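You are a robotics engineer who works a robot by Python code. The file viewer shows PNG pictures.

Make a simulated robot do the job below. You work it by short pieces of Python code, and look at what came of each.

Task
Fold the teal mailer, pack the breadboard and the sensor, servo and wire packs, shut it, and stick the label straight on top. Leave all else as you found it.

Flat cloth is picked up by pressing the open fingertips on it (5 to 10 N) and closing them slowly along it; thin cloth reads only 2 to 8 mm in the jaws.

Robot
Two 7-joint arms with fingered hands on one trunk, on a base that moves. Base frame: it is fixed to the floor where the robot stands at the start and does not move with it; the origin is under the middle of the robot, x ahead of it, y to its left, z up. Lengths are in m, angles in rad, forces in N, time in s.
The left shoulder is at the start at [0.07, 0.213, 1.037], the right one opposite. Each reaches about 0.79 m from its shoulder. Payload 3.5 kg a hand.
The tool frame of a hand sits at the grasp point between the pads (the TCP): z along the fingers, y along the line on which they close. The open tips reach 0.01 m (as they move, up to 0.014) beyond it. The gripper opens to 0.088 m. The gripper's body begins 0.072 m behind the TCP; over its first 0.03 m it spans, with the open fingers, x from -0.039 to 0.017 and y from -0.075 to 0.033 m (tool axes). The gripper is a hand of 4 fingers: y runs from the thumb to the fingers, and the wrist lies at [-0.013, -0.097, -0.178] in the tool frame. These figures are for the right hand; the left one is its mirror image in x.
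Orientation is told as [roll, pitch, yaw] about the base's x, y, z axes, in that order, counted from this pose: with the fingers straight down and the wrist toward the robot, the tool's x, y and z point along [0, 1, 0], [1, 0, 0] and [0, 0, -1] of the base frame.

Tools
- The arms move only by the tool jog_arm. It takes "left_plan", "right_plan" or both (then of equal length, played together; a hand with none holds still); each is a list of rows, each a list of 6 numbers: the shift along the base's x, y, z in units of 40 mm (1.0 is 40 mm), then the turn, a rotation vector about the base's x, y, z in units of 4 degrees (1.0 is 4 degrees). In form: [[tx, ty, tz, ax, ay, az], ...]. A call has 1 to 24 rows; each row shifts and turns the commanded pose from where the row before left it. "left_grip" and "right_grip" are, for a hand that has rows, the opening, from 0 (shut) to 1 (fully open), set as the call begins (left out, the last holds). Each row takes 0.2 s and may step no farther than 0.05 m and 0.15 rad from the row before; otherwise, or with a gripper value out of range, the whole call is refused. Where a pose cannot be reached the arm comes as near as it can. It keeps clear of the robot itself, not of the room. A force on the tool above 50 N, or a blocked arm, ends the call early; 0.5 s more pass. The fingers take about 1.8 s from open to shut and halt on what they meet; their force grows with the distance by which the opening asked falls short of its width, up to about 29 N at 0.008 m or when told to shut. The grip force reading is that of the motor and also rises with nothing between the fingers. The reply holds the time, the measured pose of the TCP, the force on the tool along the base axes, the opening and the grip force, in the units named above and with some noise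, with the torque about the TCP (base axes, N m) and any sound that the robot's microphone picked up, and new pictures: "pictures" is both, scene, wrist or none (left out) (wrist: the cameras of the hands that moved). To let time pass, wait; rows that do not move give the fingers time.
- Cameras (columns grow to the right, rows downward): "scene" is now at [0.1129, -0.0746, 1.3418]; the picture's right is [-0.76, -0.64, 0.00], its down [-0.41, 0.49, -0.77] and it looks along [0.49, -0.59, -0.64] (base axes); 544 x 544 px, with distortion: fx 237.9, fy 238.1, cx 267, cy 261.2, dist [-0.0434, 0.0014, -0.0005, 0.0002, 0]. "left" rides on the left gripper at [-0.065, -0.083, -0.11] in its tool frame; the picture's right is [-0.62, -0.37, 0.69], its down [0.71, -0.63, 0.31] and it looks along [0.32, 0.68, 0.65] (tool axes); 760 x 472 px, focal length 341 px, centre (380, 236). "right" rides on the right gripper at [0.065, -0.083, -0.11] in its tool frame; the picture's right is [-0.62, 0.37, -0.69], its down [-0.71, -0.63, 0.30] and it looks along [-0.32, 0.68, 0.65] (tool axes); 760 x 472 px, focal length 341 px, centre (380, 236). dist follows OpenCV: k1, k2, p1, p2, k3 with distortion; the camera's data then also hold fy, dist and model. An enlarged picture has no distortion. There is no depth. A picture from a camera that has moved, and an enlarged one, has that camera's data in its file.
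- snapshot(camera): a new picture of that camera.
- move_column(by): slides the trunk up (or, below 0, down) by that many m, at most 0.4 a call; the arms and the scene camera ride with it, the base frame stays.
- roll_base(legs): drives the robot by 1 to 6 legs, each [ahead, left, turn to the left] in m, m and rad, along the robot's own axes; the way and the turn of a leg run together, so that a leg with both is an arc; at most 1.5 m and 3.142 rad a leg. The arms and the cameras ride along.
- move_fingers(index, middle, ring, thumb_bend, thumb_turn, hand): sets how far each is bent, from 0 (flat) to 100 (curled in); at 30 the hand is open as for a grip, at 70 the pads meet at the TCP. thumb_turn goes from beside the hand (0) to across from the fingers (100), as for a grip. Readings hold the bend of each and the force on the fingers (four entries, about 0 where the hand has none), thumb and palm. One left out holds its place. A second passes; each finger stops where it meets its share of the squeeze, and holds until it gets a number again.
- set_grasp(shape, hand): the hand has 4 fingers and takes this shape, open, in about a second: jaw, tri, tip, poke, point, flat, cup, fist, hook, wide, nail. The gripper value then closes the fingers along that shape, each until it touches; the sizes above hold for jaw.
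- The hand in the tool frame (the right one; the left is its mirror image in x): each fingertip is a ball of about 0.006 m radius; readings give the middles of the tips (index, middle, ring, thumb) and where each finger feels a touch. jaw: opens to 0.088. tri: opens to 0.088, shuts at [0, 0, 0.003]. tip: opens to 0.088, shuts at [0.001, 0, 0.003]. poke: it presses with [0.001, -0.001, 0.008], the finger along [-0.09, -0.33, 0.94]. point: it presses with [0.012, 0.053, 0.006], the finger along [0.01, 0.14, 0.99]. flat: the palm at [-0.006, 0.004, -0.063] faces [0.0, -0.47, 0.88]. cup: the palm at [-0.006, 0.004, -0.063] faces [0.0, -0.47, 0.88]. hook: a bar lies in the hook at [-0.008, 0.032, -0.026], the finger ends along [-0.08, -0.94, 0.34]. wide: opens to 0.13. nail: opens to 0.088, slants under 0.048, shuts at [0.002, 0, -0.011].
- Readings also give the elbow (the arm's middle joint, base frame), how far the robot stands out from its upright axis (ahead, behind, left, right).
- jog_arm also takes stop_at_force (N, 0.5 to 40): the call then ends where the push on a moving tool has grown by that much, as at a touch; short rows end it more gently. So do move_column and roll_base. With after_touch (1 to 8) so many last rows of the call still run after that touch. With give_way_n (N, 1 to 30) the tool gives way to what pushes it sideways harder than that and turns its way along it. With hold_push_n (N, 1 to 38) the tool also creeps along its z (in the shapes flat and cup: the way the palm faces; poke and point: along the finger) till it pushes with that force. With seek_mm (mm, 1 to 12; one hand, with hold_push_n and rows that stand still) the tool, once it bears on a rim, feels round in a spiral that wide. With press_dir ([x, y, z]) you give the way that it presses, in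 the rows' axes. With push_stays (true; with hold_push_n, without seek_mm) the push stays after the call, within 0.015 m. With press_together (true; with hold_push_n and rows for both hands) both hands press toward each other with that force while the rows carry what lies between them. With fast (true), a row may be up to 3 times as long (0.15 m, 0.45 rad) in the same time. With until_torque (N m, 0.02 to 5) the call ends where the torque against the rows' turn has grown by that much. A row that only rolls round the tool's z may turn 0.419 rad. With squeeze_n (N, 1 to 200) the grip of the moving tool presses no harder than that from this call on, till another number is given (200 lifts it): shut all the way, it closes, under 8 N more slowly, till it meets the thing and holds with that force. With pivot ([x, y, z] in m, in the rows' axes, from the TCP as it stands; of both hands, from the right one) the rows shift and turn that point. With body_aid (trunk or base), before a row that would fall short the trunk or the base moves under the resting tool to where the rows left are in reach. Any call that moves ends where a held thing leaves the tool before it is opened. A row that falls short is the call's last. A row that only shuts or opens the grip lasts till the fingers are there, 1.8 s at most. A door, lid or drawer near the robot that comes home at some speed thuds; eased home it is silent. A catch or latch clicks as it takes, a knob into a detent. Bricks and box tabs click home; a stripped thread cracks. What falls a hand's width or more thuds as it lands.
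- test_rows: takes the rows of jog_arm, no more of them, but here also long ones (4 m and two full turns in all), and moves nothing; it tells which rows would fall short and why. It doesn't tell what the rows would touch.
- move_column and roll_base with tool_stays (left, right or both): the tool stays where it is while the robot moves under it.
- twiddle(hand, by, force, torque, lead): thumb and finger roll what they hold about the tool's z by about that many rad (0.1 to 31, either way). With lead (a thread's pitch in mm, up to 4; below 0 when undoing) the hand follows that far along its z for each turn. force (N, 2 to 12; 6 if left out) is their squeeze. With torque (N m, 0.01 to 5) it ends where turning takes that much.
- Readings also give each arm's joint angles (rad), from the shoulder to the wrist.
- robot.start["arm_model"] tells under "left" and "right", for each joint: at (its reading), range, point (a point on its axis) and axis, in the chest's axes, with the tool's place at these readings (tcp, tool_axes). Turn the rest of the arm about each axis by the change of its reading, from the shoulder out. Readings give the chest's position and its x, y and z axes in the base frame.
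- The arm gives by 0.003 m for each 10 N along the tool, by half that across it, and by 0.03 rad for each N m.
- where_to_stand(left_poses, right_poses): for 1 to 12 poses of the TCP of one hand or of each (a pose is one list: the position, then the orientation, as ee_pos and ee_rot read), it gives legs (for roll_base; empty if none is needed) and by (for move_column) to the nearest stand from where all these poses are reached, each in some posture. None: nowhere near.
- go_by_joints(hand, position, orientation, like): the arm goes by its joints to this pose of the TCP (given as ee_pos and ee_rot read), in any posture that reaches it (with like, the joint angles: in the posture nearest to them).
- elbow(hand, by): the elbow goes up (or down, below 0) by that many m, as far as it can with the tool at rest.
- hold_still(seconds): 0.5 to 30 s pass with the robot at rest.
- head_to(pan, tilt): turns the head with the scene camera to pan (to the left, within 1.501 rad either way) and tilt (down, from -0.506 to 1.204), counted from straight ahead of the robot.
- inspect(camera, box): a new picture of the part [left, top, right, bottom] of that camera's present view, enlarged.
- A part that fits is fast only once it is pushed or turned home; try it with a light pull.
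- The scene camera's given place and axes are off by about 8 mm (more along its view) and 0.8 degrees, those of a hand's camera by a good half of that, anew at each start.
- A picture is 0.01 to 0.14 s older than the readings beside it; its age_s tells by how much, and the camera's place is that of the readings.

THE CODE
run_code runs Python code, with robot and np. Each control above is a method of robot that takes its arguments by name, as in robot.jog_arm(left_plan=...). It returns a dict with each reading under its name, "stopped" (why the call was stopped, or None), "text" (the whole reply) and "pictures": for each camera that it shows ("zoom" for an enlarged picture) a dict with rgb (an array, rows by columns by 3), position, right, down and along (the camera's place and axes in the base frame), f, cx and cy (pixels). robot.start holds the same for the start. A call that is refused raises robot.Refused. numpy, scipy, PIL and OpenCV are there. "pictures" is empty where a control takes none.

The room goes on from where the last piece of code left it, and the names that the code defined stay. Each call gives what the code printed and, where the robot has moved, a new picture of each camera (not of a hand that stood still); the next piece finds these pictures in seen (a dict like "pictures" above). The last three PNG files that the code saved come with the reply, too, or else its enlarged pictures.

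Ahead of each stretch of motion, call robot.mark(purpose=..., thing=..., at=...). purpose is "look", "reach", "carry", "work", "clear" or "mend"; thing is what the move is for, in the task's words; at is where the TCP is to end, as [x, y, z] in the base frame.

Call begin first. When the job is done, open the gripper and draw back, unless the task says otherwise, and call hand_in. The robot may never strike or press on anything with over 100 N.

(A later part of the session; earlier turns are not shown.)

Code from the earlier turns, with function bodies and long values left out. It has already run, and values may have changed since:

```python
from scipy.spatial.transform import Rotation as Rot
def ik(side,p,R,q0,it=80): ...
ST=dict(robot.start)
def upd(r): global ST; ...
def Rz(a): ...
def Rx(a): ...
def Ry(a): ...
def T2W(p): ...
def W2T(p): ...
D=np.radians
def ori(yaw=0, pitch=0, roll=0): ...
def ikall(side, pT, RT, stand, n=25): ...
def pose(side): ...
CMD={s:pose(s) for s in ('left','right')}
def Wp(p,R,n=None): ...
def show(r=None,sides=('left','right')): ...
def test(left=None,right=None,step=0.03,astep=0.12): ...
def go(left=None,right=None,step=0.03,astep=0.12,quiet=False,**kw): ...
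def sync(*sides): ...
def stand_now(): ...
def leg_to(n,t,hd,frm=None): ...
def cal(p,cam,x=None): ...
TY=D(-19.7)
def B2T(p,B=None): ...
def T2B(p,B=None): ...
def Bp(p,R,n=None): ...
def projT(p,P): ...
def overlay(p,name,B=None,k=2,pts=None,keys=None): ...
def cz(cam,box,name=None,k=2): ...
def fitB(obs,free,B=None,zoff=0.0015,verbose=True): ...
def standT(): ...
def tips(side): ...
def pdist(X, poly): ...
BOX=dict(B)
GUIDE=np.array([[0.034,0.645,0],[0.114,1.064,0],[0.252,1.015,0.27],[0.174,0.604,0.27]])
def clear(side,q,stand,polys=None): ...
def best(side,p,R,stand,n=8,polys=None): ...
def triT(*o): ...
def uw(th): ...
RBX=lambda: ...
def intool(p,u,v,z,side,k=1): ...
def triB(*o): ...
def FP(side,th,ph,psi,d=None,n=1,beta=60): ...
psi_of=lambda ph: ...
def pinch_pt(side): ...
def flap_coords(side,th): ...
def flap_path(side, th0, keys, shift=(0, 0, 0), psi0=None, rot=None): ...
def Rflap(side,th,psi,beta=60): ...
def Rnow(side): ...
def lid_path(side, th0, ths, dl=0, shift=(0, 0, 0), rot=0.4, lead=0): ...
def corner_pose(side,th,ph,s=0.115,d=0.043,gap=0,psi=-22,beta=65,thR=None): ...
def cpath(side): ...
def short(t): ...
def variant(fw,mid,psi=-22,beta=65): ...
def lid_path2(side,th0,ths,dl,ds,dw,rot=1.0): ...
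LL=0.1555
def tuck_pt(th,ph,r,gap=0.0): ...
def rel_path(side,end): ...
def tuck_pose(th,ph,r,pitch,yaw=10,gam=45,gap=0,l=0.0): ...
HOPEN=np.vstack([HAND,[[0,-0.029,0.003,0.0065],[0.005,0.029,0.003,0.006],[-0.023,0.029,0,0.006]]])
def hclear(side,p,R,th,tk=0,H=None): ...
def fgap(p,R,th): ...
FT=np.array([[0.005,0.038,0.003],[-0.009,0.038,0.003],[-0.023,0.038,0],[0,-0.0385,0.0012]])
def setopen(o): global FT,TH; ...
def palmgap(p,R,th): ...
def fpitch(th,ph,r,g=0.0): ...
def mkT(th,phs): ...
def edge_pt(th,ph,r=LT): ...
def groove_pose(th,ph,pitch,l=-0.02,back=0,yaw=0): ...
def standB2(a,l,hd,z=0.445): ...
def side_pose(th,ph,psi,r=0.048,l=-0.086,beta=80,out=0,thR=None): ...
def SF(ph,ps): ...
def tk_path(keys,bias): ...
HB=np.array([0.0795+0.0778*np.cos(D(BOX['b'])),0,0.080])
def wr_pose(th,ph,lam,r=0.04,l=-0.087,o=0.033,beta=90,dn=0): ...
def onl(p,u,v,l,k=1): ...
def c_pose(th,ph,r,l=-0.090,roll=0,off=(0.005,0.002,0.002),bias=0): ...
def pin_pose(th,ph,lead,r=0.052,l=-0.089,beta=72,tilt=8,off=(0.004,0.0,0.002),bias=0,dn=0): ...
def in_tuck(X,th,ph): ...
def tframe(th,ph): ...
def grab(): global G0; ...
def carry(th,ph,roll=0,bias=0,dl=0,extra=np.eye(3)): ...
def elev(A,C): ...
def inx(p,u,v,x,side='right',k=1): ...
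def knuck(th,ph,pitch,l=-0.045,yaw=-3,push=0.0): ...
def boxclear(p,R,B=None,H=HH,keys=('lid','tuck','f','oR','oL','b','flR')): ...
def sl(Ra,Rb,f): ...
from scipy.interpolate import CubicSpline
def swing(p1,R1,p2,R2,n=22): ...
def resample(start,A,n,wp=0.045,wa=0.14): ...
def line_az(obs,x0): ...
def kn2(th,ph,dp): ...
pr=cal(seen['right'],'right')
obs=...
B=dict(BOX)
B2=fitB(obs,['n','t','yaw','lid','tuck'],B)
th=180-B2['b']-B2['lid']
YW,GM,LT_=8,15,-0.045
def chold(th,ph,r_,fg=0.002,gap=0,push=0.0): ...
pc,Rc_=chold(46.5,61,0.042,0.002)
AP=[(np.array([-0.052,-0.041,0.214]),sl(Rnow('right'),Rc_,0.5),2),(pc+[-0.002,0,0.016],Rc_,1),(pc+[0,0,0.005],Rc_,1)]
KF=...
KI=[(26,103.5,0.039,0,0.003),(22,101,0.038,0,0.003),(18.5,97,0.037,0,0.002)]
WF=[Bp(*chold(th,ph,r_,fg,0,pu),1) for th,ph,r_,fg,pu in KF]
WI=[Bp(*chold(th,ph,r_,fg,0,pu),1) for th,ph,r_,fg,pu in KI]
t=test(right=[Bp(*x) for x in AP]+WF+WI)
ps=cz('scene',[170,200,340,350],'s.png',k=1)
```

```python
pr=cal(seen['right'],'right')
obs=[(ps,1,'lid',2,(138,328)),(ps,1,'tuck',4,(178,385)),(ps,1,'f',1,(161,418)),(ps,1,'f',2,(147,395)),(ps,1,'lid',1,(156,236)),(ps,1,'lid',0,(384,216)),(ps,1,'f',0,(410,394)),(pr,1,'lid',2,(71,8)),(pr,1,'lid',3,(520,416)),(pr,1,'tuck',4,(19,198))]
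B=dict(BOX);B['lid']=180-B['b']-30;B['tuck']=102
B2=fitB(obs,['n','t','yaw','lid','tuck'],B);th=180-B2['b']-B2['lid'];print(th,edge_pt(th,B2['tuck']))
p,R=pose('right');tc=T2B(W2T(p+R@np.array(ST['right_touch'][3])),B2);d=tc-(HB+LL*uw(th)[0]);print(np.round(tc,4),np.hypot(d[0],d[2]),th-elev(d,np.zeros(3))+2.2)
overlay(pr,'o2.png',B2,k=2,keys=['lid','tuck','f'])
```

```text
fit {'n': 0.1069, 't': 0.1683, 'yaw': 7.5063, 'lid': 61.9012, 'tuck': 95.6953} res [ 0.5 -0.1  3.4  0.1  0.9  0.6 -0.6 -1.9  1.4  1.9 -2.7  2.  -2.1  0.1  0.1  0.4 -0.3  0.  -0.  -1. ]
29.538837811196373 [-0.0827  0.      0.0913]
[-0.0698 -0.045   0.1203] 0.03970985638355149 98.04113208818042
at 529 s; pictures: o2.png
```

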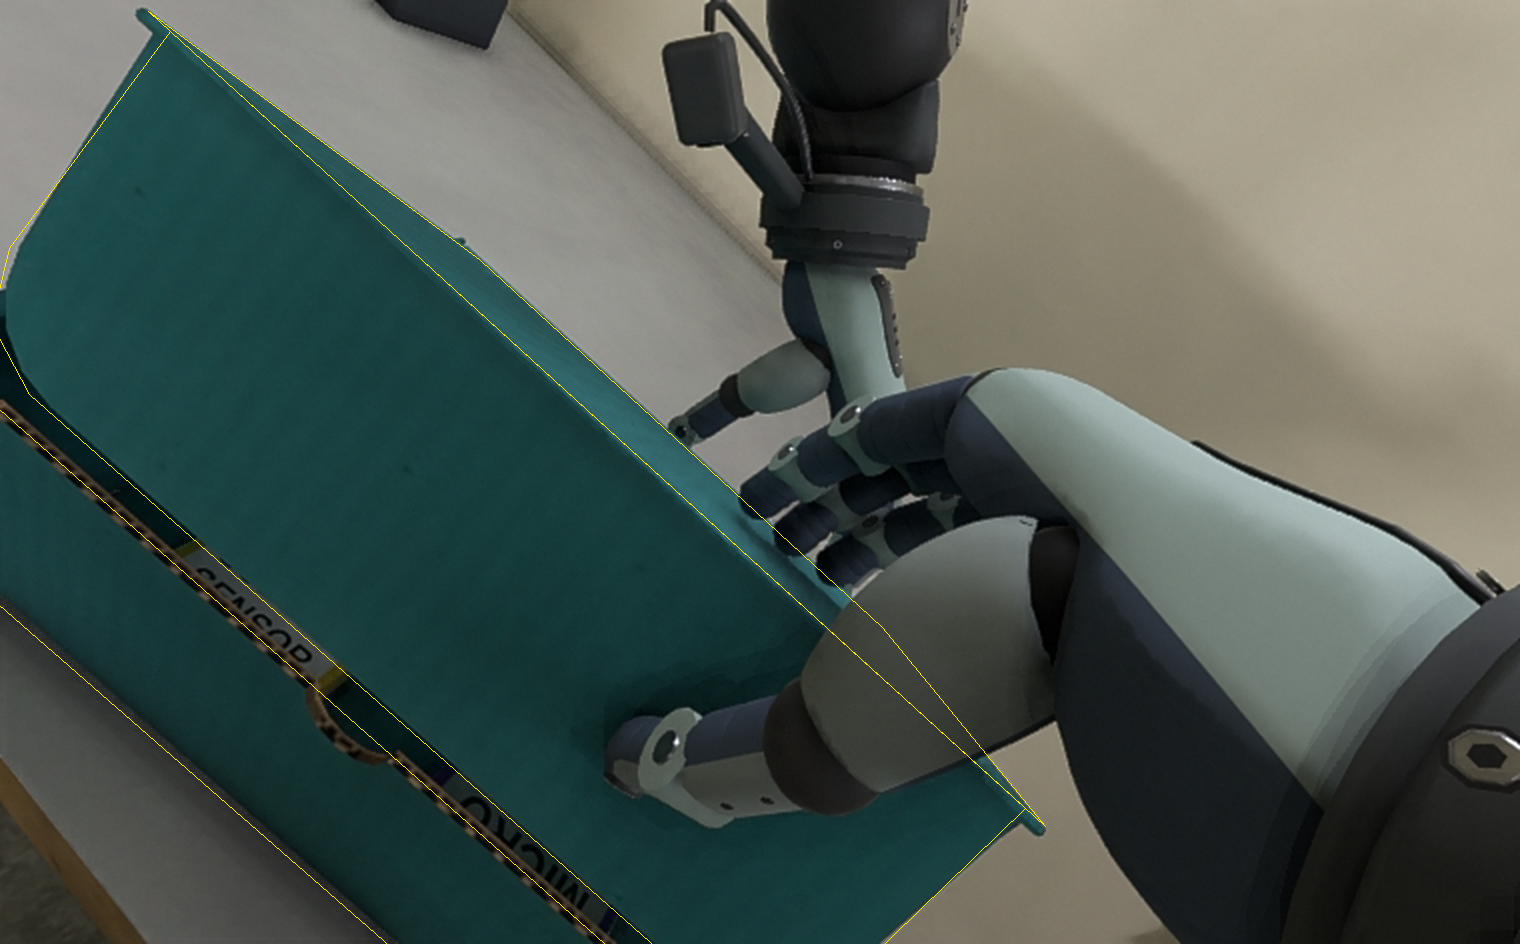

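```python
BOX.update({k:B2[k] for k in('n','t','yaw','lid')});BOX['tuck']=98
def chold2(th,ph,r_,fg=0.0,push=0.0045):
    p,R=chold(th,ph,r_,fg);return p-push*uw(th)[0],R
KI=[(29.5,105,0.0395),(26,104.5,0.039),(22,101.5,0.038),(18.5,97,0.037)]
WI=[Bp(*chold2(*k),2) for k in KI]
print(np.round(T2B(W2T(CMD['right'][0])),4),[np.round(chold2(*k)[0],4) for k in KI])
t=test(right=WI)
if 'every row' in t['text']:
    robot.mark(purpose='work',thing='lid and tuck of the teal mailer',at=[float(x) for x in WI[-1][0]])
    r=go(right=WI,stop_at_force=7);show(sides=('left',));print(ST['right_fingertips'],np.round(tips('right'),4))
    ps=cz('scene',[170,200,340,350],'s.png',k=1)
```

```text
[-0.038  -0.0417  0.1333] [array([-0.0351, -0.0408,  0.1296]), array([-0.038 , -0.0409,  0.1227]), array([-0.0422, -0.041 ,  0.1155]), array([-0.0464, -0.0411,  0.1093])]
TEST {'right': 8} every row is in reach
right fingertips at the last pose, as now bent (base frame): [[0.309, -0.865, 0.901], [0.311, -0.879, 0.899], [0.311, -0.893, 0.898], [0.247, -0.864, 0.87]]
right T [0.0671 0.121  0.108 ] rpy [ 14.8 -25.4  15.2] err [ 0.8 -0.5 -1.3] F [-3.8 -0.4  3.3] w 0.0582 ff [0.0, 0.9, 0.0, 0.0, 4.1, 0.1] q [ 1.31  0.4   0.55  2.15 -1.48  1.09 -2.09] elb [ 0.01 -0.16  0.35]
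  + left_touch [[-0.0079, 0.0457, 0.0024], None, None, None]
  + right_touch [None, [-0.0117, 0.0323, 0.0088], None, [0.0003, -0.0309, 0.0051]]
  + right joints allow a turn about the tool's z of [0.0, -2.793]
left T [0.2062 0.1432 0.0617] rpy [ -7.6   0.5 -84.4] err [1.7 1.4 1. ] F [ 2.7 -1.1 -0.1] w 0.079 ff [2.6, 0.0, 0.0, 0.0, 0.1, 0.1] q [ 1.41 -0.12  0.57  0.5  -0.11 -0.98 -1.41] elb [-0.03  0.31  0.38]
[[0.0052, 0.0345, 0.003], [-0.0101, 0.0338, 0.0034], [-0.0234, 0.0345, -0.0003], [0.0013, -0.0334, 0.0024]] [[-0.0149 -0.0317  0.1214]
 [-0.0117 -0.0461  0.1172]
 [-0.0093 -0.0597  0.1177]
 [-0.075  -0.0438  0.0919]]
at 531 s; pictures: scene, right, s.png
```

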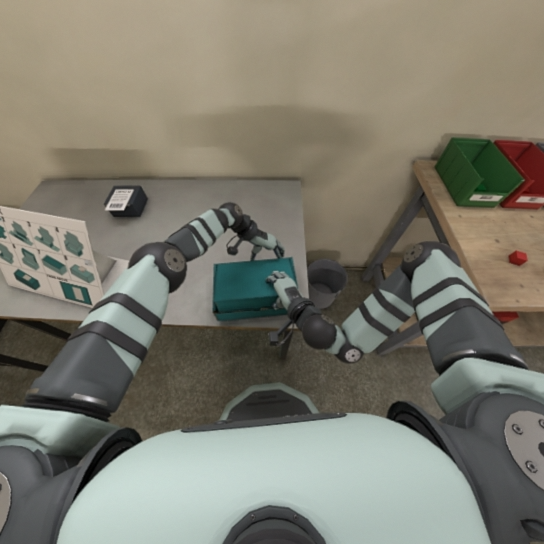

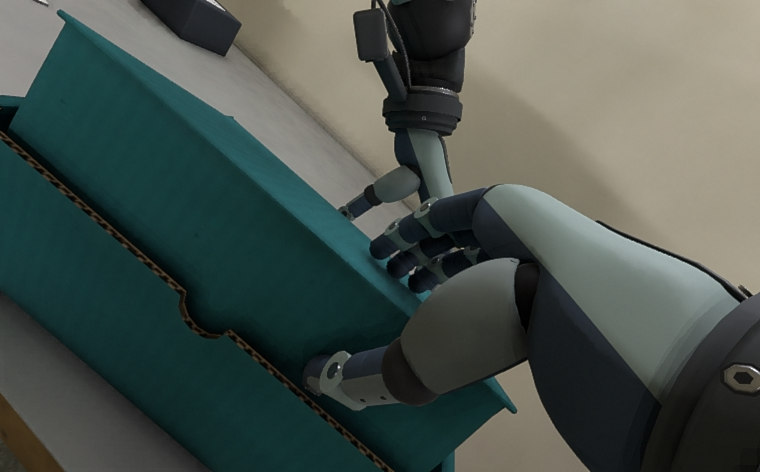

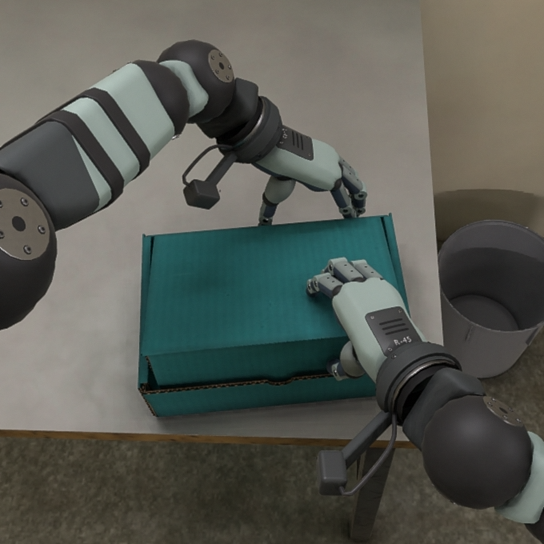

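```python
sync('right');Rk=Rnow('right');pk=T2B(W2T(CMD['right'][0]));FM=np.array(ST['right_fingertips'][1]);c0=pk+Rk@FM
s_=np.sqrt(np.sum((c0-HB)[[0,2]]**2)-0.0075**2);th_=elev(c0,HB)-np.degrees(np.arctan2(0.0075,s_));print(s_,th_)
def press(th,pitch,gm):
    u,w=uw(th);R=ori(YW,pitch)@Ry(D(gm));return HB+s_*u-0.0075*w+[0,c0[1],0]-R@FM,R
KP=[(15,17,14),(10,8,12),(5,1,9),(1,-4,7),(-3.5,-4,7)]
W=[Bp(*press(*k),n) for k,n in zip(KP,[2,2,2,2,3])]
for k in KP: p,R=press(*k);print(np.round(p+np.array(ST['right_fingertips'])@R.T,3).tolist())
t=test(right=W)
if 'every row' in t['text']:
    robot.mark(purpose='work',thing='lid of the teal mailer',at=[float(x) for x in W[-2][0]])
    r=go(right=W,stop_at_force=8);show(sides=('left',));print(ST['right_fingertips'],np.round(tips('right'),4))
    ps=cz('scene',[170,200,340,350],'s.png',k=1)
```

```text
0.10004956051819773 17.47030645729975
[[-0.016, -0.032, 0.117], [-0.013, -0.046, 0.113], [-0.011, -0.06, 0.114], [-0.079, -0.044, 0.097]]
[[-0.018, -0.031, 0.108], [-0.016, -0.046, 0.105], [-0.013, -0.06, 0.106], [-0.084, -0.045, 0.099]]
[[-0.019, -0.031, 0.099], [-0.018, -0.046, 0.096], [-0.015, -0.06, 0.098], [-0.086, -0.044, 0.098]]
[[-0.02, -0.031, 0.091], [-0.018, -0.046, 0.089], [-0.016, -0.059, 0.091], [-0.086, -0.044, 0.096]]
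[[-0.02, -0.031, 0.084], [-0.019, -0.046, 0.081], [-0.016, -0.059, 0.083], [-0.087, -0.044, 0.088]]
TEST {'right': 11} every row is in reach
right fingertips at the last pose, as now bent (base frame): [[0.305, -0.863, 0.864], [0.304, -0.877, 0.863], [0.304, -0.891, 0.864], [0.237, -0.863, 0.868]]
right T [0.0601 0.1224 0.0915] rpy [ 7.3  3.  15.7] err [0.6 1.9 3.2] F [0.9 2.  5.6] w 0.0589 ff [0.0, 5.9, 0.0, 0.0, 0.0, 0.0] q [ 1.27  0.5   1.5   2.06  1.19  0.89 -0.3 ] elb [ 0.01 -0.18  0.36]
  + right_touch [None, [-0.0125, 0.0333, 0.0103], None, None]
  + right joints allow a turn about the tool's z of [0.175, -3.316]
left T [0.2054 0.1422 0.0624] rpy [ -7.5   0.5 -84.7] err [0.9 0.3 1.7] F [-0.3  0.6  0.5] w 0.0775 ff [0.0, 0.0, 0.0, 0.0, 0.0, 0.1] q [ 1.41 -0.12  0.57  0.5  -0.11 -0.98 -1.41] elb [-0.03  0.31  0.38]
[[0.0048, 0.0344, 0.0043], [-0.0101, 0.0338, 0.0034], [-0.0229, 0.0346, -0.0006], [0.0001, -0.035, 0.0027]] [[-0.0194 -0.0293  0.0861]
 [-0.0179 -0.0441  0.0851]
 [-0.0151 -0.057   0.0874]
 [-0.0872 -0.0439  0.0907]]
at 534 s; pictures: scene, right, s.png
```

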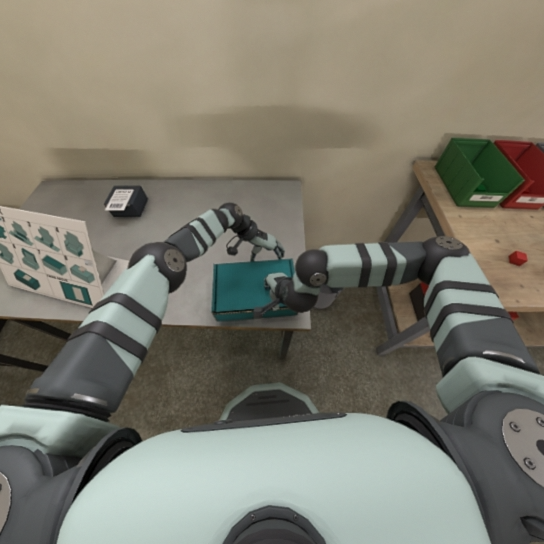

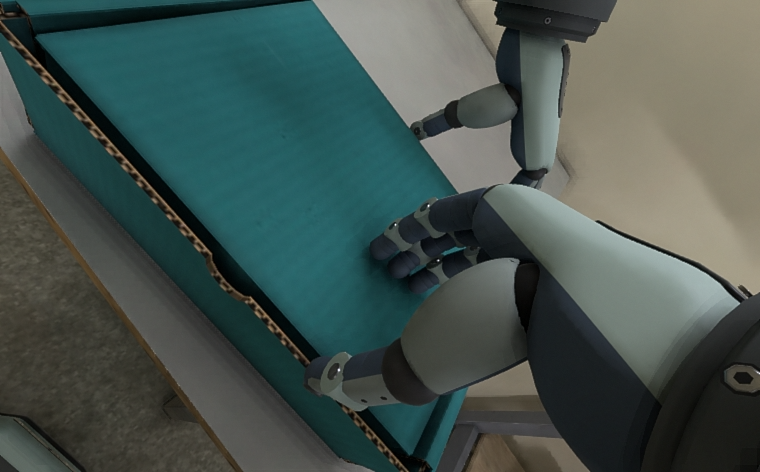

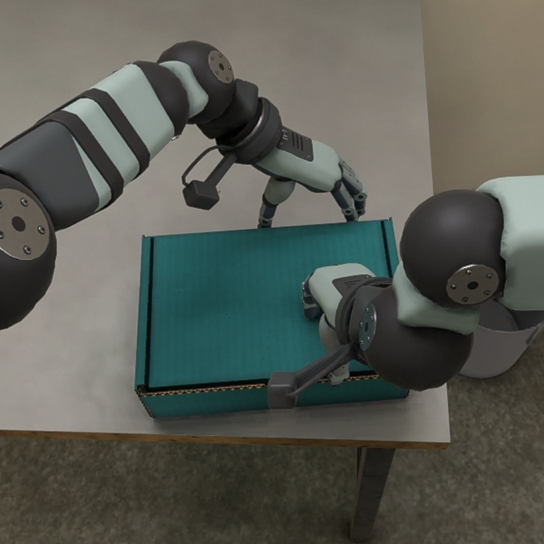

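```python
pr=cal(seen['right'],'right')
obs=[(ps,1,'lid',2,(149,386)),(ps,1,'f',1,(155,418)),(ps,1,'f',2,(139,393)),(ps,1,'lid',1,(153,236)),(ps,1,'lid',0,(381,221)),(ps,1,'f',0,(406,396)),(pr,1,'lid',2,(36,36)),(pr,1,'lid',3,(411,455))]
B=dict(BOX);B['lid']=180-B['b']+1;B['tuck']=85
B2=fitB(obs,['n','t','yaw'],B);BOX.update(B2)
print(np.round(GUIDE,3))
def palmup(h,tilt=0):
    z=np.array([np.cos(D(h)),np.sin(D(h)),0]);y=np.array([0,0,-1.]);R=np.stack([np.cross(y,z),y,z],1)
    return R@Rx(-D(tilt))   # tilt>0: fingers point down
print(np.round(palmup(45,10),2))
PK=np.array([0.427,0.712,0.077])
for h in (35,50):
  for st in [(-0.27,0.40,35,0.447),(-0.27,0.45,45,0.447),(-0.26,0.5,45,0.447),(-0.26,0.55,50,0.447),(-0.26,0.5,30,0.447),(-0.26,0.6,40,0.447)]:
    print(h,st,best('right',PK,palmup(h,3),st,8))
```

```text
fit {'n': 0.105, 't': 0.1721, 'yaw': 6.4182} res [ 1.5 -0.   1.7  0.3  1.6 -0.3  2.5  1.  -1.2 -0.3 -2.6  2.3  0.2  2.5 -4.  -3. ]
[[0.036 0.634 0.   ]
 [0.112 1.05  0.   ]
 [0.254 1.023 0.27 ]
 [0.179 0.611 0.27 ]]
[[ 0.71 -0.12  0.7 ]
 [-0.71 -0.12  0.7 ]
 [ 0.   -0.98 -0.17]]
35 (-0.27, 0.4, 35, 0.447) [(np.float64(0.033), 0.49, 0.55, [0.13, 0.43, 0.34]), (np.float64(0.033), 0.49, 0.55, [0.13, 0.43, 0.34])]
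35 (-0.27, 0.45, 45, 0.447) [(np.float64(0.059), 0.62, 1.19, [0.18, 0.37, 0.29]), (np.float64(0.054), 1.0, 1.19, [0.2, 0.4, 0.35])]
35 (-0.26, 0.5, 45, 0.447) [(np.float64(-0.014), 0.23, 1.4, [0.12, 0.63, 0.43]), (np.float64(-0.014), 0.23, 1.4, [0.12, 0.63, 0.43])]
35 (-0.26, 0.55, 50, 0.447) [(np.float64(0.055), 0.92, 1.59, [0.23, 0.42, 0.39]), (np.float64(0.055), 0.92, 1.59, [0.23, 0.42, 0.39])]
35 (-0.26, 0.5, 30, 0.447) [(np.float64(0.033), 0.5, 1.09, [0.18, 0.45, 0.4]), (np.float64(0.033), 0.5, 1.09, [0.18, 0.45, 0.4])]
35 (-0.26, 0.6, 40, 0.447) [(np.float64(0.055), 0.39, 1.54, [0.16, 0.38, 0.3]), (np.float64(0.051), 0.97, 1.55, [0.2, 0.4, 0.36])]
50 (-0.27, 0.4, 35, 0.447) [(np.float64(0.076), 0.57, 0.61, [0.15, 0.38, 0.32]), (np.float64(0.071), 0.59, 0.63, [0.15, 0.4, 0.35])]
50 (-0.27, 0.45, 45, 0.447) [(np.float64(0.089), 1.15, 1.18, [0.21, 0.37, 0.35]), (np.float64(0.089), 1.15, 1.18, [0.21, 0.37, 0.35])]
50 (-0.26, 0.5, 45, 0.447) [(np.float64(0.093), 0.37, 1.36, [0.18, 0.35, 0.29]), (np.float64(0.086), 1.08, 1.37, [0.23, 0.4, 0.39])]
50 (-0.26, 0.55, 50, 0.447) [(np.float64(0.088), 0.98, 1.53, [0.22, 0.38, 0.37]), (np.float64(0.088), 0.98, 1.53, [0.22, 0.38, 0.37])]
50 (-0.26, 0.5, 30, 0.447) [(np.float64(0.08), 0.87, 1.07, [0.19, 0.39, 0.36]), (np.float64(0.08), 0.87, 1.07, [0.19, 0.39, 0.36])]
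50 (-0.26, 0.6, 40, 0.447) [(np.float64(0.081), 1.03, 1.48, [0.2, 0.39, 0.38]), (np.float64(0.074), 1.04, 1.47, [0.22, 0.44, 0.42])]
at 534 s; pictures: none, as the robot has not moved
```

```python
def place_pose(h,tilt=18,s=0.017,dl=-0.012):
    R=Ry(D(tilt))@palmup(h,0);far=np.array([0.004+0.057,dl,0.082]);c=far-(0.114-s)*np.array([np.cos(D(tilt)),0,-np.sin(D(tilt))])
    return c,R
RBx=Rz(D(BOX['yaw']))
for h in (40,50):
  p,R=place_pose(h)
  for st in [(-0.27,0.45,45,0.447),(-0.27,0.45,10,0.447),(-0.27,0.45,-5,0.447),(-0.29,0.38,5,0.447),(-0.30,0.30,10,0.447),(-0.33,0.22,10,0.447),(-0.36,0.11,7,0.447)]:
    sR=ikall('right',B2T(p),RBx@R,st,8);sL=best('left',B2T([0.05,0,0.09]),RBx@ori(-80,0),st,8)
    print(h,st,[(round(m,2),np.round(q,1).tolist()) for m,q,e in sR[:1]],'L',[(float(a),b,c) for a,b,c,_ in sL])
```

```text
40 (-0.27, 0.45, 45, 0.447) [(np.float64(0.09), [1.1, 2.5, 0.5, 2.0, -0.3, -0.6, 1.0])] L []
40 (-0.27, 0.45, 10, 0.447) [(np.float64(0.38), [2.2, 1.0, -0.8, 2.1, -0.9, -0.1, 1.4])] L []
40 (-0.27, 0.45, -5, 0.447) [(np.float64(0.44), [2.1, 0.7, -0.4, 2.1, -0.7, -0.1, 1.5])] L []
40 (-0.29, 0.38, 5, 0.447) [(np.float64(0.26), [2.1, 0.8, -0.4, 2.2, -0.7, 0.1, 1.5])] L []
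40 (-0.3, 0.3, 10, 0.447) [(np.float64(0.15), [1.9, 0.7, -0.3, 2.4, -0.8, 0.3, 1.5])] L []
40 (-0.33, 0.22, 10, 0.447) [(np.float64(0.21), [1.9, 0.3, -0.1, 2.3, -0.8, 0.6, 1.9])] L [(0.248, 0.26, 1.3), (0.214, 0.42, 1.26)]
40 (-0.36, 0.11, 7, 0.447) [(np.float64(0.44), [0.9, 0.7, 1.8, 2.1, 0.7, 0.7, 1.8])] L [(0.269, 0.56, 1.35), (0.252, 0.7, 1.33)]
50 (-0.27, 0.45, 45, 0.447) [(np.float64(0.03), [1.2, 2.5, 0.6, 1.9, 0.1, -0.7, 0.8])] L []
50 (-0.27, 0.45, 10, 0.447) [(np.float64(0.49), [2.0, 2.1, 0.8, 2.0, 0.9, -0.3, 0.8])] L []
50 (-0.27, 0.45, -5, 0.447) [(np.float64(0.56), [2.0, 0.7, -0.4, 2.0, -0.7, -0.3, 1.5])] L []
50 (-0.29, 0.38, 5, 0.447) [(np.float64(0.38), [2.1, 0.8, -0.4, 2.1, -0.7, -0.1, 1.4])] L []
50 (-0.3, 0.3, 10, 0.447) [(np.float64(0.25), [1.9, 0.6, -0.4, 2.3, -0.9, 0.1, 1.5])] L []
50 (-0.33, 0.22, 10, 0.447) [(np.float64(0.29), [1.9, 0.4, -0.2, 2.2, -0.9, 0.3, 1.8])] L [(0.248, 0.26, 1.3), (0.248, 0.26, 1.3)]
50 (-0.36, 0.11, 7, 0.447) [(np.float64(0.48), [1.1, 0.8, 1.5, 2.0, 0.5, 0.4, 1.7])] L [(0.273, 0.52, 1.35), (0.255, 0.68, 1.34)]
at 534 s; pictures: none, as the robot has not moved
```

```python
sync('right','left')
S1=(-0.26,0.50,30.0);S0=stand_now();HP=48
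def relT(x,y,z,st): return Rz(D(st[2]))@np.array([x,y,0])+np.array([st[0],st[1],z])
def RT(side): return Rz(-TY)@CMD[side][1]
Rr0=RT('right');Rpk=palmup(HP,3);Rtg=Rz(D(S0[2]-S1[2]))@Rpk     # pick orientation as seen from the present stand
v=np.array([0.011,0.088,0.177]);v/=np.linalg.norm(v)
def vroll(Ra,Rb,f,sign):
    # swing the hand's long axis and roll about it
    a,b=Ra@v,Rb@v;ax=np.cross(a,b);sw=ax/np.linalg.norm(ax)*np.arccos(a@b)
    rv=Rot.from_matrix((Rot.from_rotvec(sw).as_matrix()@Ra).T@Rb).as_rotvec();ang=rv@v
    if ang*sign<0: ang+=sign*2*np.pi
    return Rot.from_rotvec(sw*f).as_matrix()@Ra@Rot.from_rotvec(v*ang*f).as_matrix(),ang
print(np.degrees(vroll(Rr0,Rtg,1,1)[1]),np.round(vroll(Rr0,Rtg,0.5,1)[0].T,2))
pr0=W2T(CMD['right'][0]);pl0=W2T(CMD['left'][0]);prT=relT(0.53,-0.25,0.22,S0);plT=relT(0.36,0.13,0.26,S0)
cR=CubicSpline([0,0.15,0.35,1],[pr0,pr0+[0,-0.002,0.025],pr0+[0.02,-0.025,0.08],prT],bc_type='natural')
cL=CubicSpline([0,0.15,0.38,1],[pl0,pl0+[0.006,0.004,0.025],pl0+[-0.015,0.025,0.10],plT],bc_type='natural')
N=14;FR=0.58
WR_=[Wp(cR(f),vroll(Rr0,Rtg,FR*max(0,(f-0.1)/0.9),1)[0],1) for f in np.linspace(0,1,N+1)[1:]]
WL_=[Wp(cL(f),RT('left'),1) for f in np.linspace(0,1,N+1)[1:]]
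t=test(left=WL_,right=WR_,astep=0.149,step=0.049)
print(np.round(prT,3),np.round(plT,3),np.round(relT(0.53,-0.25,0.22,S1),3),np.round(relT(0.36,0.13,0.26,S1),3))
Rmid=vroll(Rr0,Rtg,FR,1)[0]
print(best('right',relT(0.53,-0.25,0.22,S1),Rz(D(S1[2]-S0[2]))@Rmid,(*S1,0.447),8),best('left',relT(0.36,0.13,0.26,S1),Rz(D(S1[2]-S0[2]))@RT('left'),(*S1,0.447),8))
print([round(float(np.min((W2T(w[0])+HOPEN[:,:3]@(Rz(-TY)@w[1]).T)[:,2]-HOPEN[:,3])),3) for w in WR_])
print([np.round(T2B(W2T(w[0])),3).tolist() for w in WL_[:7]])
```

```text
167.5493409651974 [[ 0.74  0.22  0.63]
 [ 0.57 -0.7  -0.43]
 [ 0.35  0.68 -0.65]]
TEST {'left': 14, 'right': 14} every row is in reach
left fingertips at the last pose, as now bent (base frame): [[0.236, -0.731, 1.036], [0.249, -0.735, 1.033], [0.263, -0.739, 1.036], [0.263, -0.644, 1.037]]
right fingertips at the last pose, as now bent (base frame): [[0.344, -1.125, 0.979], [0.333, -1.122, 0.971], [0.321, -1.12, 0.964], [0.328, -1.069, 1.015]]
[ 0.195 -0.076  0.22 ] [-0.017  0.282  0.26 ] [0.324 0.548 0.22 ] [-0.013  0.793  0.26 ]
[(np.float64(0.126), 0.35, 2.08, [0.11, 0.47, 0.62]), (np.float64(0.126), 0.35, 2.08, [0.11, 0.47, 0.62])] [(np.float64(0.17), 0.39, 2.11, [-0.26, 1.01, 0.47]), (np.float64(0.17), 0.39, 2.11, [-0.26, 1.01, 0.47])]
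[0.091, 0.104, 0.121, 0.14, 0.157, 0.171, 0.181, 0.188, 0.191, 0.192, 0.192, 0.189, 0.187, 0.183]
[[0.101, -0.04, 0.072], [0.103, -0.038, 0.086], [0.102, -0.033, 0.106], [0.097, -0.027, 0.13], [0.088, -0.018, 0.155], [0.076, -0.007, 0.177], [0.06, 0.006, 0.196]]
at 534 s; pictures: scene
```

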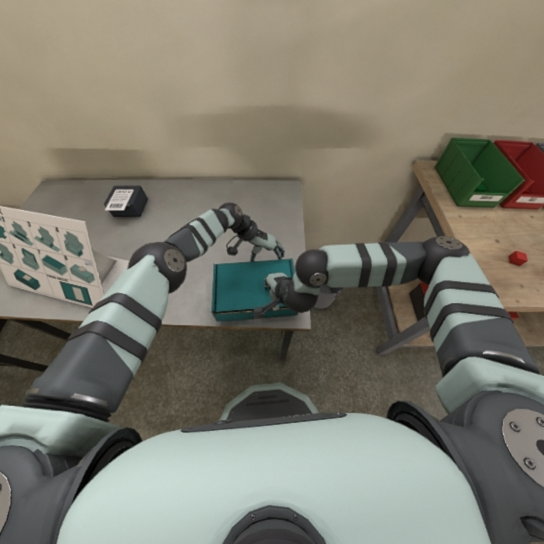

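```python
HJ=np.r_[HOPEN,[[0.005,0.045,0,0.01],[-0.023,0.045,0,0.01],[0,-0.045,0,0.01]]]
def hh(wl,wr):
    A=wl[0]+(HJ[:,:3]*[-1,1,1])@wl[1].T;B=wr[0]+HJ[:,:3]@wr[1].T
    return round(float((np.linalg.norm(A[:,None]-B[None],axis=2)-HJ[:,3][:,None]-HJ[:,3][None]).min()),3)
cl=[hh(a,b) for a,b in zip(WL_,WR_)];print(cl)
if min(cl)>0.025:
    robot.mark(purpose='clear',thing='teal mailer',at=[float(x) for x in WR_[-1][0]])
    r=go(left=WL_,right=WR_,astep=0.149,step=0.049)
    ps=cz('scene',[190,230,330,340],'s.png',k=1)
    pz=cz('scene',[85,165,165,235],'z.png',k=1)
```

```text
[0.084, 0.085, 0.081, 0.069, 0.054, 0.05, 0.066, 0.084, 0.092, 0.119, 0.156, 0.201, 0.253, 0.309]
left T [-0.0179  0.2819  0.2607] rpy [ -7.5   0.6 -84.7] err [-0.6 -0.3  0.7] F [-0.2  0.2  0.6] w 0.0775 ff [0.0, 0.0, 0.0, 0.0, 0.0, 0.0] q [ 2.57  0.55  0.26  2.19 -0.04 -0.59 -1.55] elb [-0.17  0.5   0.65]
right T [ 0.1943 -0.0765  0.2189] rpy [ 49.2  33.9 -58.5] err [-1.2 -0.8 -1.1] F [ 0.2  0.5 -0.3] w 0.0589 ff [0.0, 0.0, 0.0, 0.1, 0.0, 0.1] q [1.78 1.18 1.21 2.1  0.86 0.5  0.86] elb [-0.09 -0.34  0.46]
  + left joints allow a turn about the tool's z of [1.745, -0.873]
  + right joints allow a turn about the tool's z of [3.142, -4.538]
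at 538 s; pictures: scene, right, left, s.png, z.png
```

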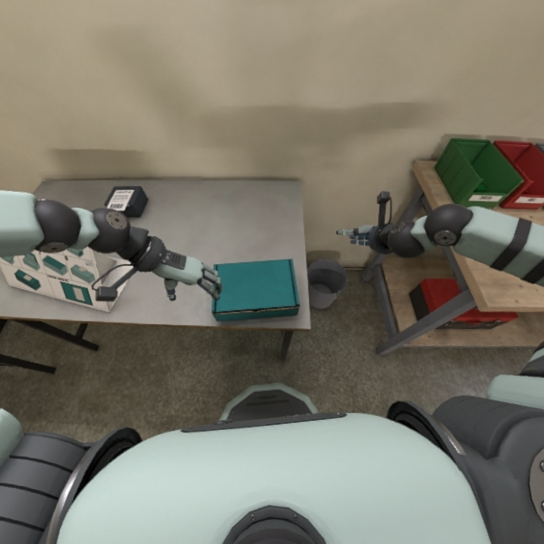

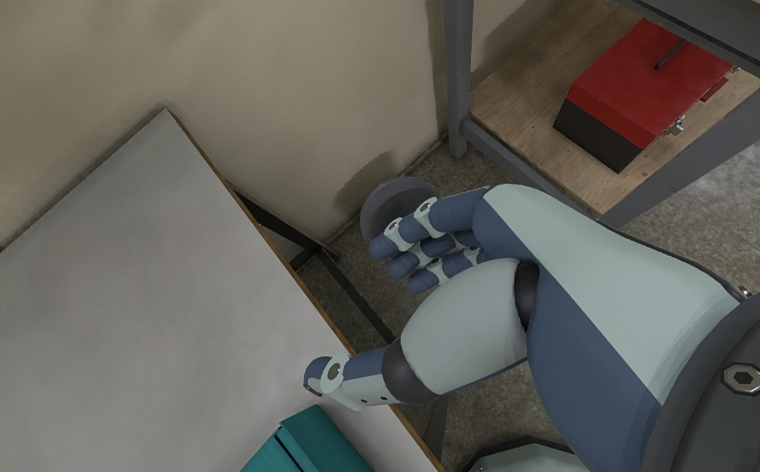

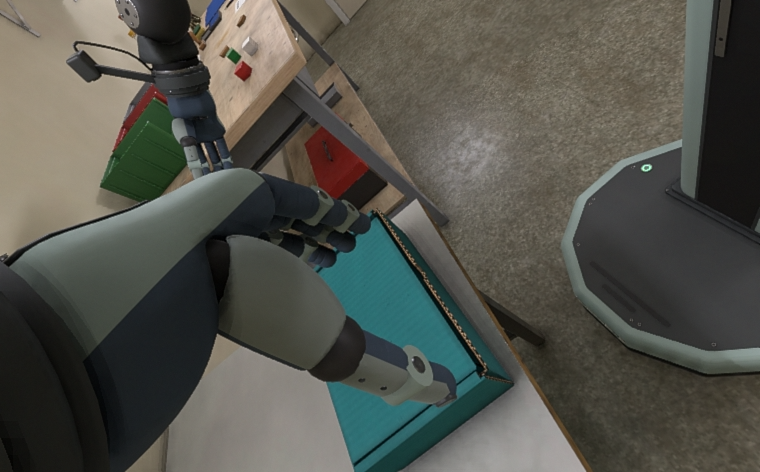

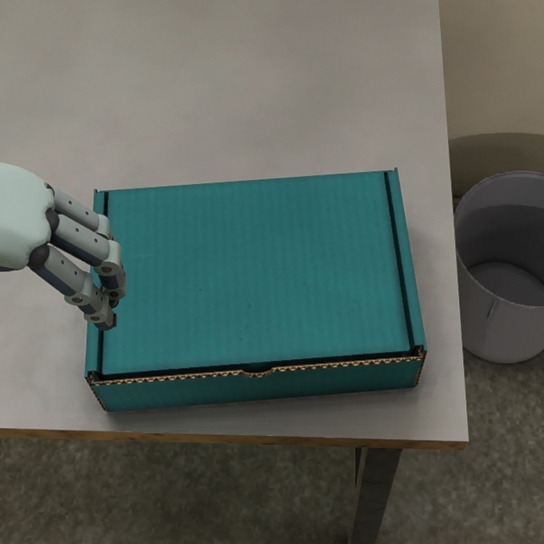

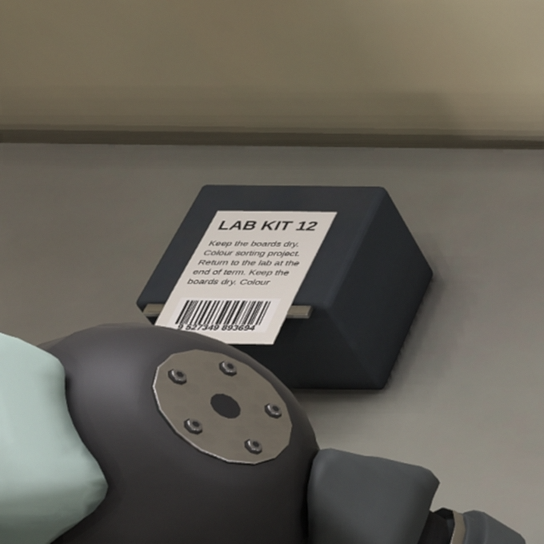

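```python
pz0=pz;ps0=ps
obs=[(ps,1,'lid',2,(103,374)),(ps,1,'lid',3,(410,350)),(ps,1,'lid',1,(109,191)),(ps,1,'lid',0,(384,171)),(ps,1,'f',1,(108,410)),(ps,1,'f',0,(415,386))]
B2=fitB(obs,['n','t','yaw','lid'],BOX);print(180-B2['b']-B2['lid'])
zl=cz('left',[400,290,560,420],'zl.png',k=1)
leg=leg_to(*S1);print(np.round(leg,3))
robot.mark(purpose='reach',thing='label',at=[float(x) for x in T2W(PK)])
r=upd(robot.roll_base(legs=[leg]));sync();show(r);print(stand_now())
pz=cal(r['pictures']['scene'],'scene');u,v_=projT(pz,[0.47,0.727,0.076])[0];print(u,v_)
pz=cz('scene',[int(u-45),int(v_-40),int(u+45),int(v_+50)],'z.png',k=1)
```

```text
fit {'n': 0.1059, 't': 0.1721, 'yaw': 6.323, 'lid': 93.642} res [ 1.7 -0.8 -1.2 -0.5  1.2 -0.2 -1.3  0.4  3.4  1.1 -3.9  1.2]
-2.20200616816075
[0.218 0.34  0.408]
left T [-0.015   0.7893  0.2621] rpy [ -7.6   0.5 -60.9] err [0. 0. 0.] F [-0.8  0.5  0.5] w 0.0775 ff [0.0, 0.1, 0.0, 0.1, 0.0, 0.0] q [ 2.57  0.55  0.26  2.19 -0.04 -0.59 -1.55] elb [-0.24  0.92  0.65]
right T [0.3219 0.5474 0.2187] rpy [ 49.3  33.9 -34.6] err [0. 0. 0.] F [0.5 0.6 0.5] w 0.0589 ff [0.1, 0.1, 0.0, 0.0, 0.0, 0.0] q [1.78 1.17 1.21 2.11 0.87 0.5  0.86] elb [0.16 0.19 0.46]
(np.float64(-0.25564281821809226), np.float64(0.49523223543688855), np.float64(30.58619810748564))
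298.48964342554035 213.70002297923347
at 541 s; pictures: scene, right, left, zl.png, z.png
```

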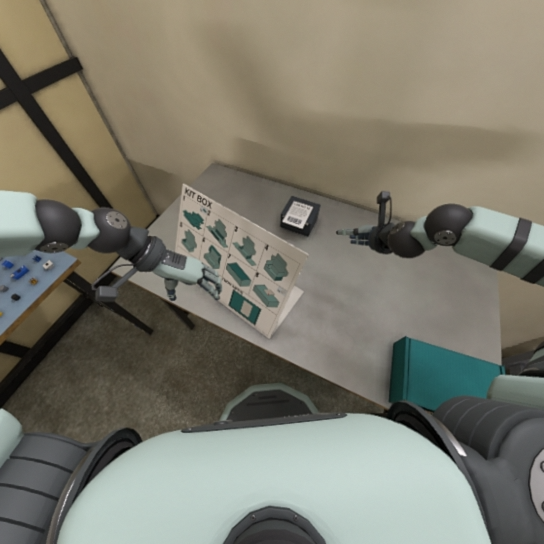

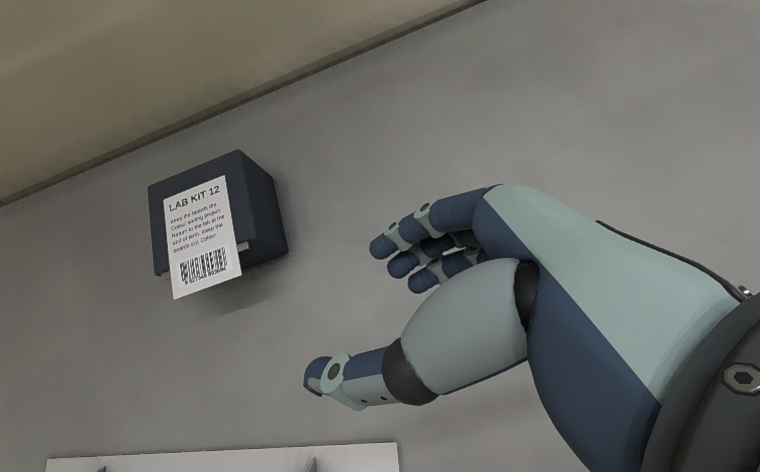

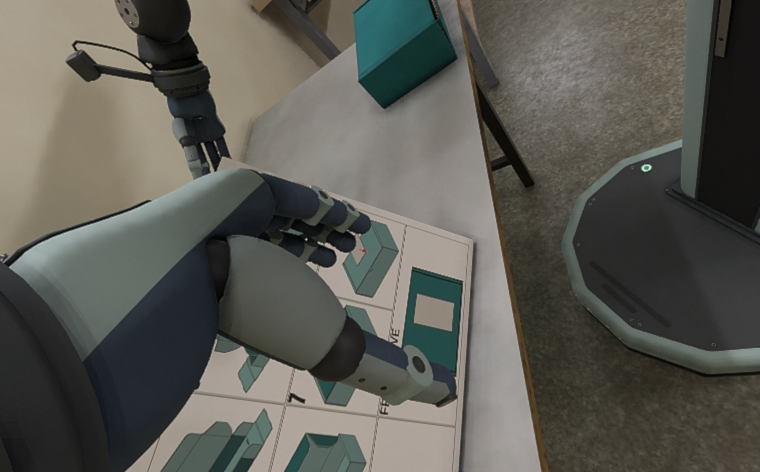

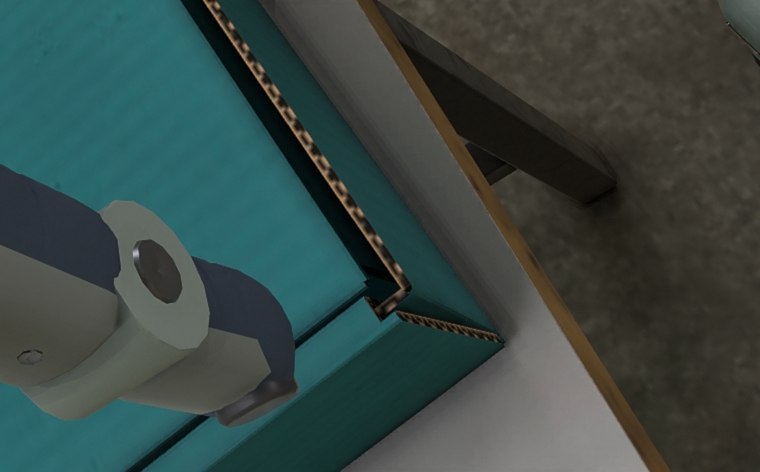

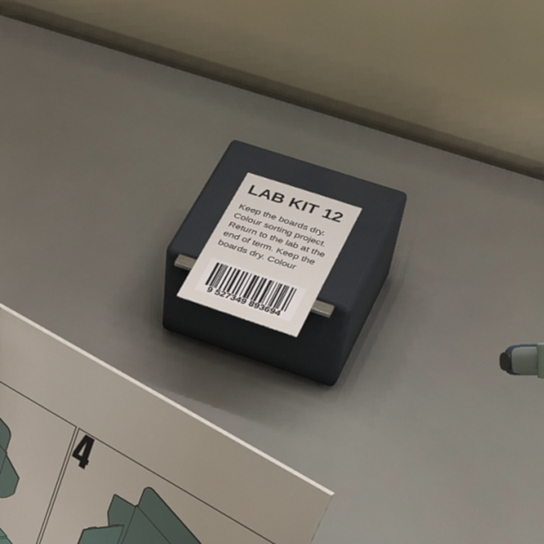

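```python
zr=cz('right',[110,140,340,310],'zr.png',k=1)
zg=cz('left',[320,200,500,400],'zg.png',k=1)
zs=cz('scene',[205,265,295,345],'zs.png',k=1)
```

```text
at 541 s; pictures: zr.png, zg.png, zs.png
```

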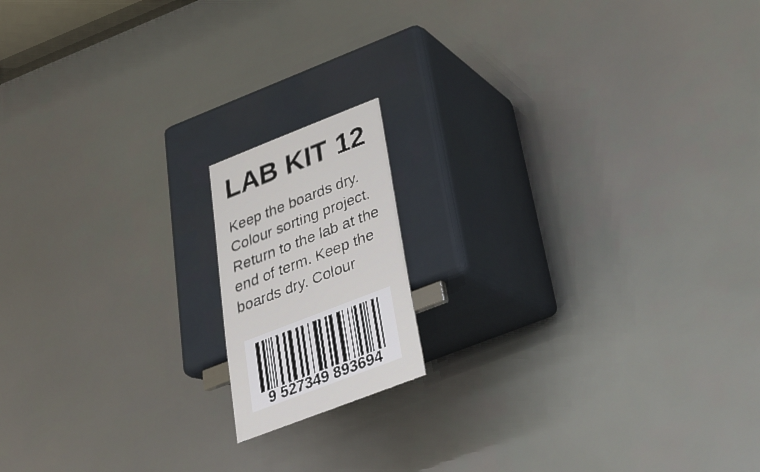

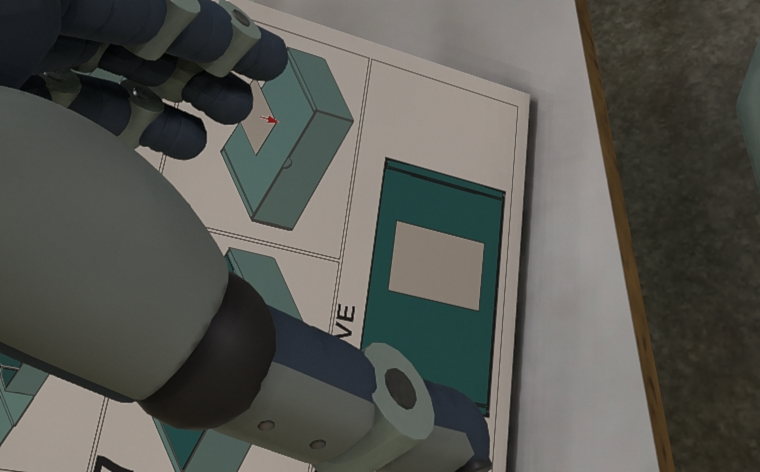

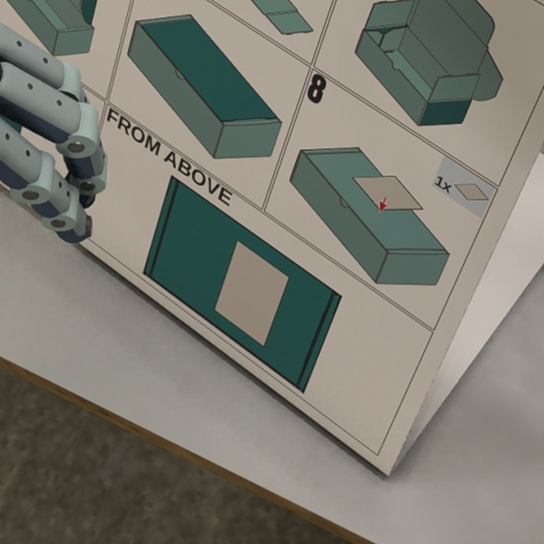

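```python
import cv2
dst=np.float32([[0.083,0.124],[0.083,-0.124],[-0.083,-0.124],[-0.083,0.124]])
H=cv2.getPerspectiveTransform(np.float32([(172,176),(342,295),(304,392),(143,273)]),dst)
g=cv2.perspectiveTransform(np.float32([[(238,241),(289,276),(266,346),(215,311)]]),H)[0];print(np.round(g,4),g.mean(0))
C=[]
for a,b,c in [((209,166),(247,172),(218,210)),((378,97),(362,208),(336,211)),((426,375),(297,337),(274,344)),((238,443),(177,295),None)]:
    o=[(zr,1,*a),(pz,1,*b)]+([(pz0,1,*c)] if c else [])
    C.append(triT(*o));print(C[-1])
for nm,a,b in [('disp FR top',(468,272),(345,313)),('disp FR bot',(556,316),(334,386)),('bar R',(445,290),(334,310)),('bar L',(203,376),(175,260))]:
    print(nm,triT((zr,1,*a),(pz,1,*b)))
```

```text
[[ 0.0579  0.0169]
 [ 0.0593 -0.0571]
 [-0.058  -0.06  ]
 [-0.0614  0.0162]] [-0.0005 -0.021 ]
(array([0.5198, 0.765 , 0.0795]), array([0.0008, 0.001 , 0.0007]))
(array([0.5182, 0.688 , 0.0817]), array([0.0007, 0.0009, 0.0009]))
(array([0.4059, 0.6877, 0.079 ]), array([0.0001, 0.0009, 0.001 ]))
(array([0.4063, 0.7634, 0.0793]), array([0.0007, 0.0007]))
disp FR top (array([0.4404, 0.6691, 0.0736]), array([0.0008, 0.0008]))
disp FR bot (array([0.4361, 0.6657, 0.0125]), array([0.0001, 0.0001]))
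bar R (array([0.4332, 0.6746, 0.0813]), array([0.0006, 0.0006]))
bar L (array([0.4368, 0.778 , 0.075 ]), array([0.0003, 0.0003]))
at 541 s; pictures: none, as the robot has not moved
```

```python
BOX.update({k:B2[k] for k in('n','t','yaw')});BOX['lid']=180-BOX['b']+1
HP=44;Rpk=palmup(HP,0);ZL=0.078
PK=np.array([0.4165,0.722,ZL])-Rpk@np.array([0,0,0.003]);zd=Rpk[:,2]
PRE=PK-0.040*zd
pr0=W2T(CMD['right'][0]);Rr0=RT('right')
cR=CubicSpline([0,0.55,1],[pr0,np.array([0.345,0.635,0.125]),PRE],bc_type='natural')
N=11
WR_=[Wp(cR(f),vroll(Rr0,Rpk,min(1,f/0.9),1)[0],1) for f in np.linspace(0,1,N+1)[1:]]
print(np.degrees(vroll(Rr0,Rpk,1,1)[1]),[round(float(np.min((W2T(w[0])+HOPEN[:,:3]@(Rz(-TY)@w[1]).T)[:,2]-HOPEN[:,3])),3) for w in WR_])
print([round(float((pdist(W2T(w[0])+HOPEN[:,:3]@(Rz(-TY)@w[1]).T,GUIDE)-HOPEN[:,3]).min()),3) for w in WR_])
st=standT();q=np.array(ST['right_joint angles']);cl=[]
Rc=Rz(D(st[2]));pc=np.array([st[0],st[1],st[3]])
for w in WR_+[Wp(PK,Rpk)]:
    q,e=ik('right',Rc.T@(W2T(w[0])-pc),Rc.T@Rz(-TY)@w[1],q,50);cl.append(round(clear('right',q,st),3))
print(cl,np.round(q,2))
t=test(right=WR_+[Wp(PK,Rpk)],astep=0.149,step=0.049)
if 'every row' in t['text'] and min(cl)>0.04:
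    robot.mark(purpose='reach',thing='label',at=[float(x) for x in T2W(PK)])
    r=go(right=WR_,right_grip=0.032/0.088,astep=0.149,step=0.049);print(ST['right_fingertips'],clear('right',np.array(ST['right_joint angles']),standT()))
    pz2=cz('scene',[255,175,345,265],'z.png',k=1)
```

```text
72.93357962656806 [0.163, 0.145, 0.128, 0.112, 0.097, 0.085, 0.074, 0.063, 0.054, 0.046, 0.038]
[0.11, 0.095, 0.083, 0.075, 0.063, 0.056, 0.053, 0.053, 0.055, 0.06, 0.067]
[np.float64(0.112), np.float64(0.096), np.float64(0.083), np.float64(0.072), np.float64(0.06), np.float64(0.053), np.float64(0.05), np.float64(0.05), np.float64(0.053), np.float64(0.058), np.float64(0.063), np.float64(0.065)] [1.15 0.51 1.36 1.17 0.11 0.44 1.69]
TEST {'right': 12} every row is in reach
right fingertips at the last pose, as now bent (base frame): [[0.814, -0.426, 0.823], [0.808, -0.414, 0.823], [0.799, -0.402, 0.823], [0.811, -0.422, 0.892]]
right T [0.3888 0.6908 0.0783] rpy [ -14.9   89.7 -151. ] err [ 3.3 -1.3  0.3] F [-0.2  0.  -0.3] w 0.0314 ff [0.0, 0.0, 0.0, 0.0, 0.0, 0.1] q [1.17 0.62 1.31 1.39 0.07 0.55 1.69] elb [0.19 0.34 0.34]
  + right joints allow a turn about the tool's z of [1.92, -2.094]
[[0.0053, 0.0214, 0.0034], [-0.0094, 0.0221, 0.0031], [-0.0236, 0.0235, 0.0008], [-0.0003, -0.0226, 0.0017]] 0.059853065666779365
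at 544 s; pictures: scene, right, z.png
```

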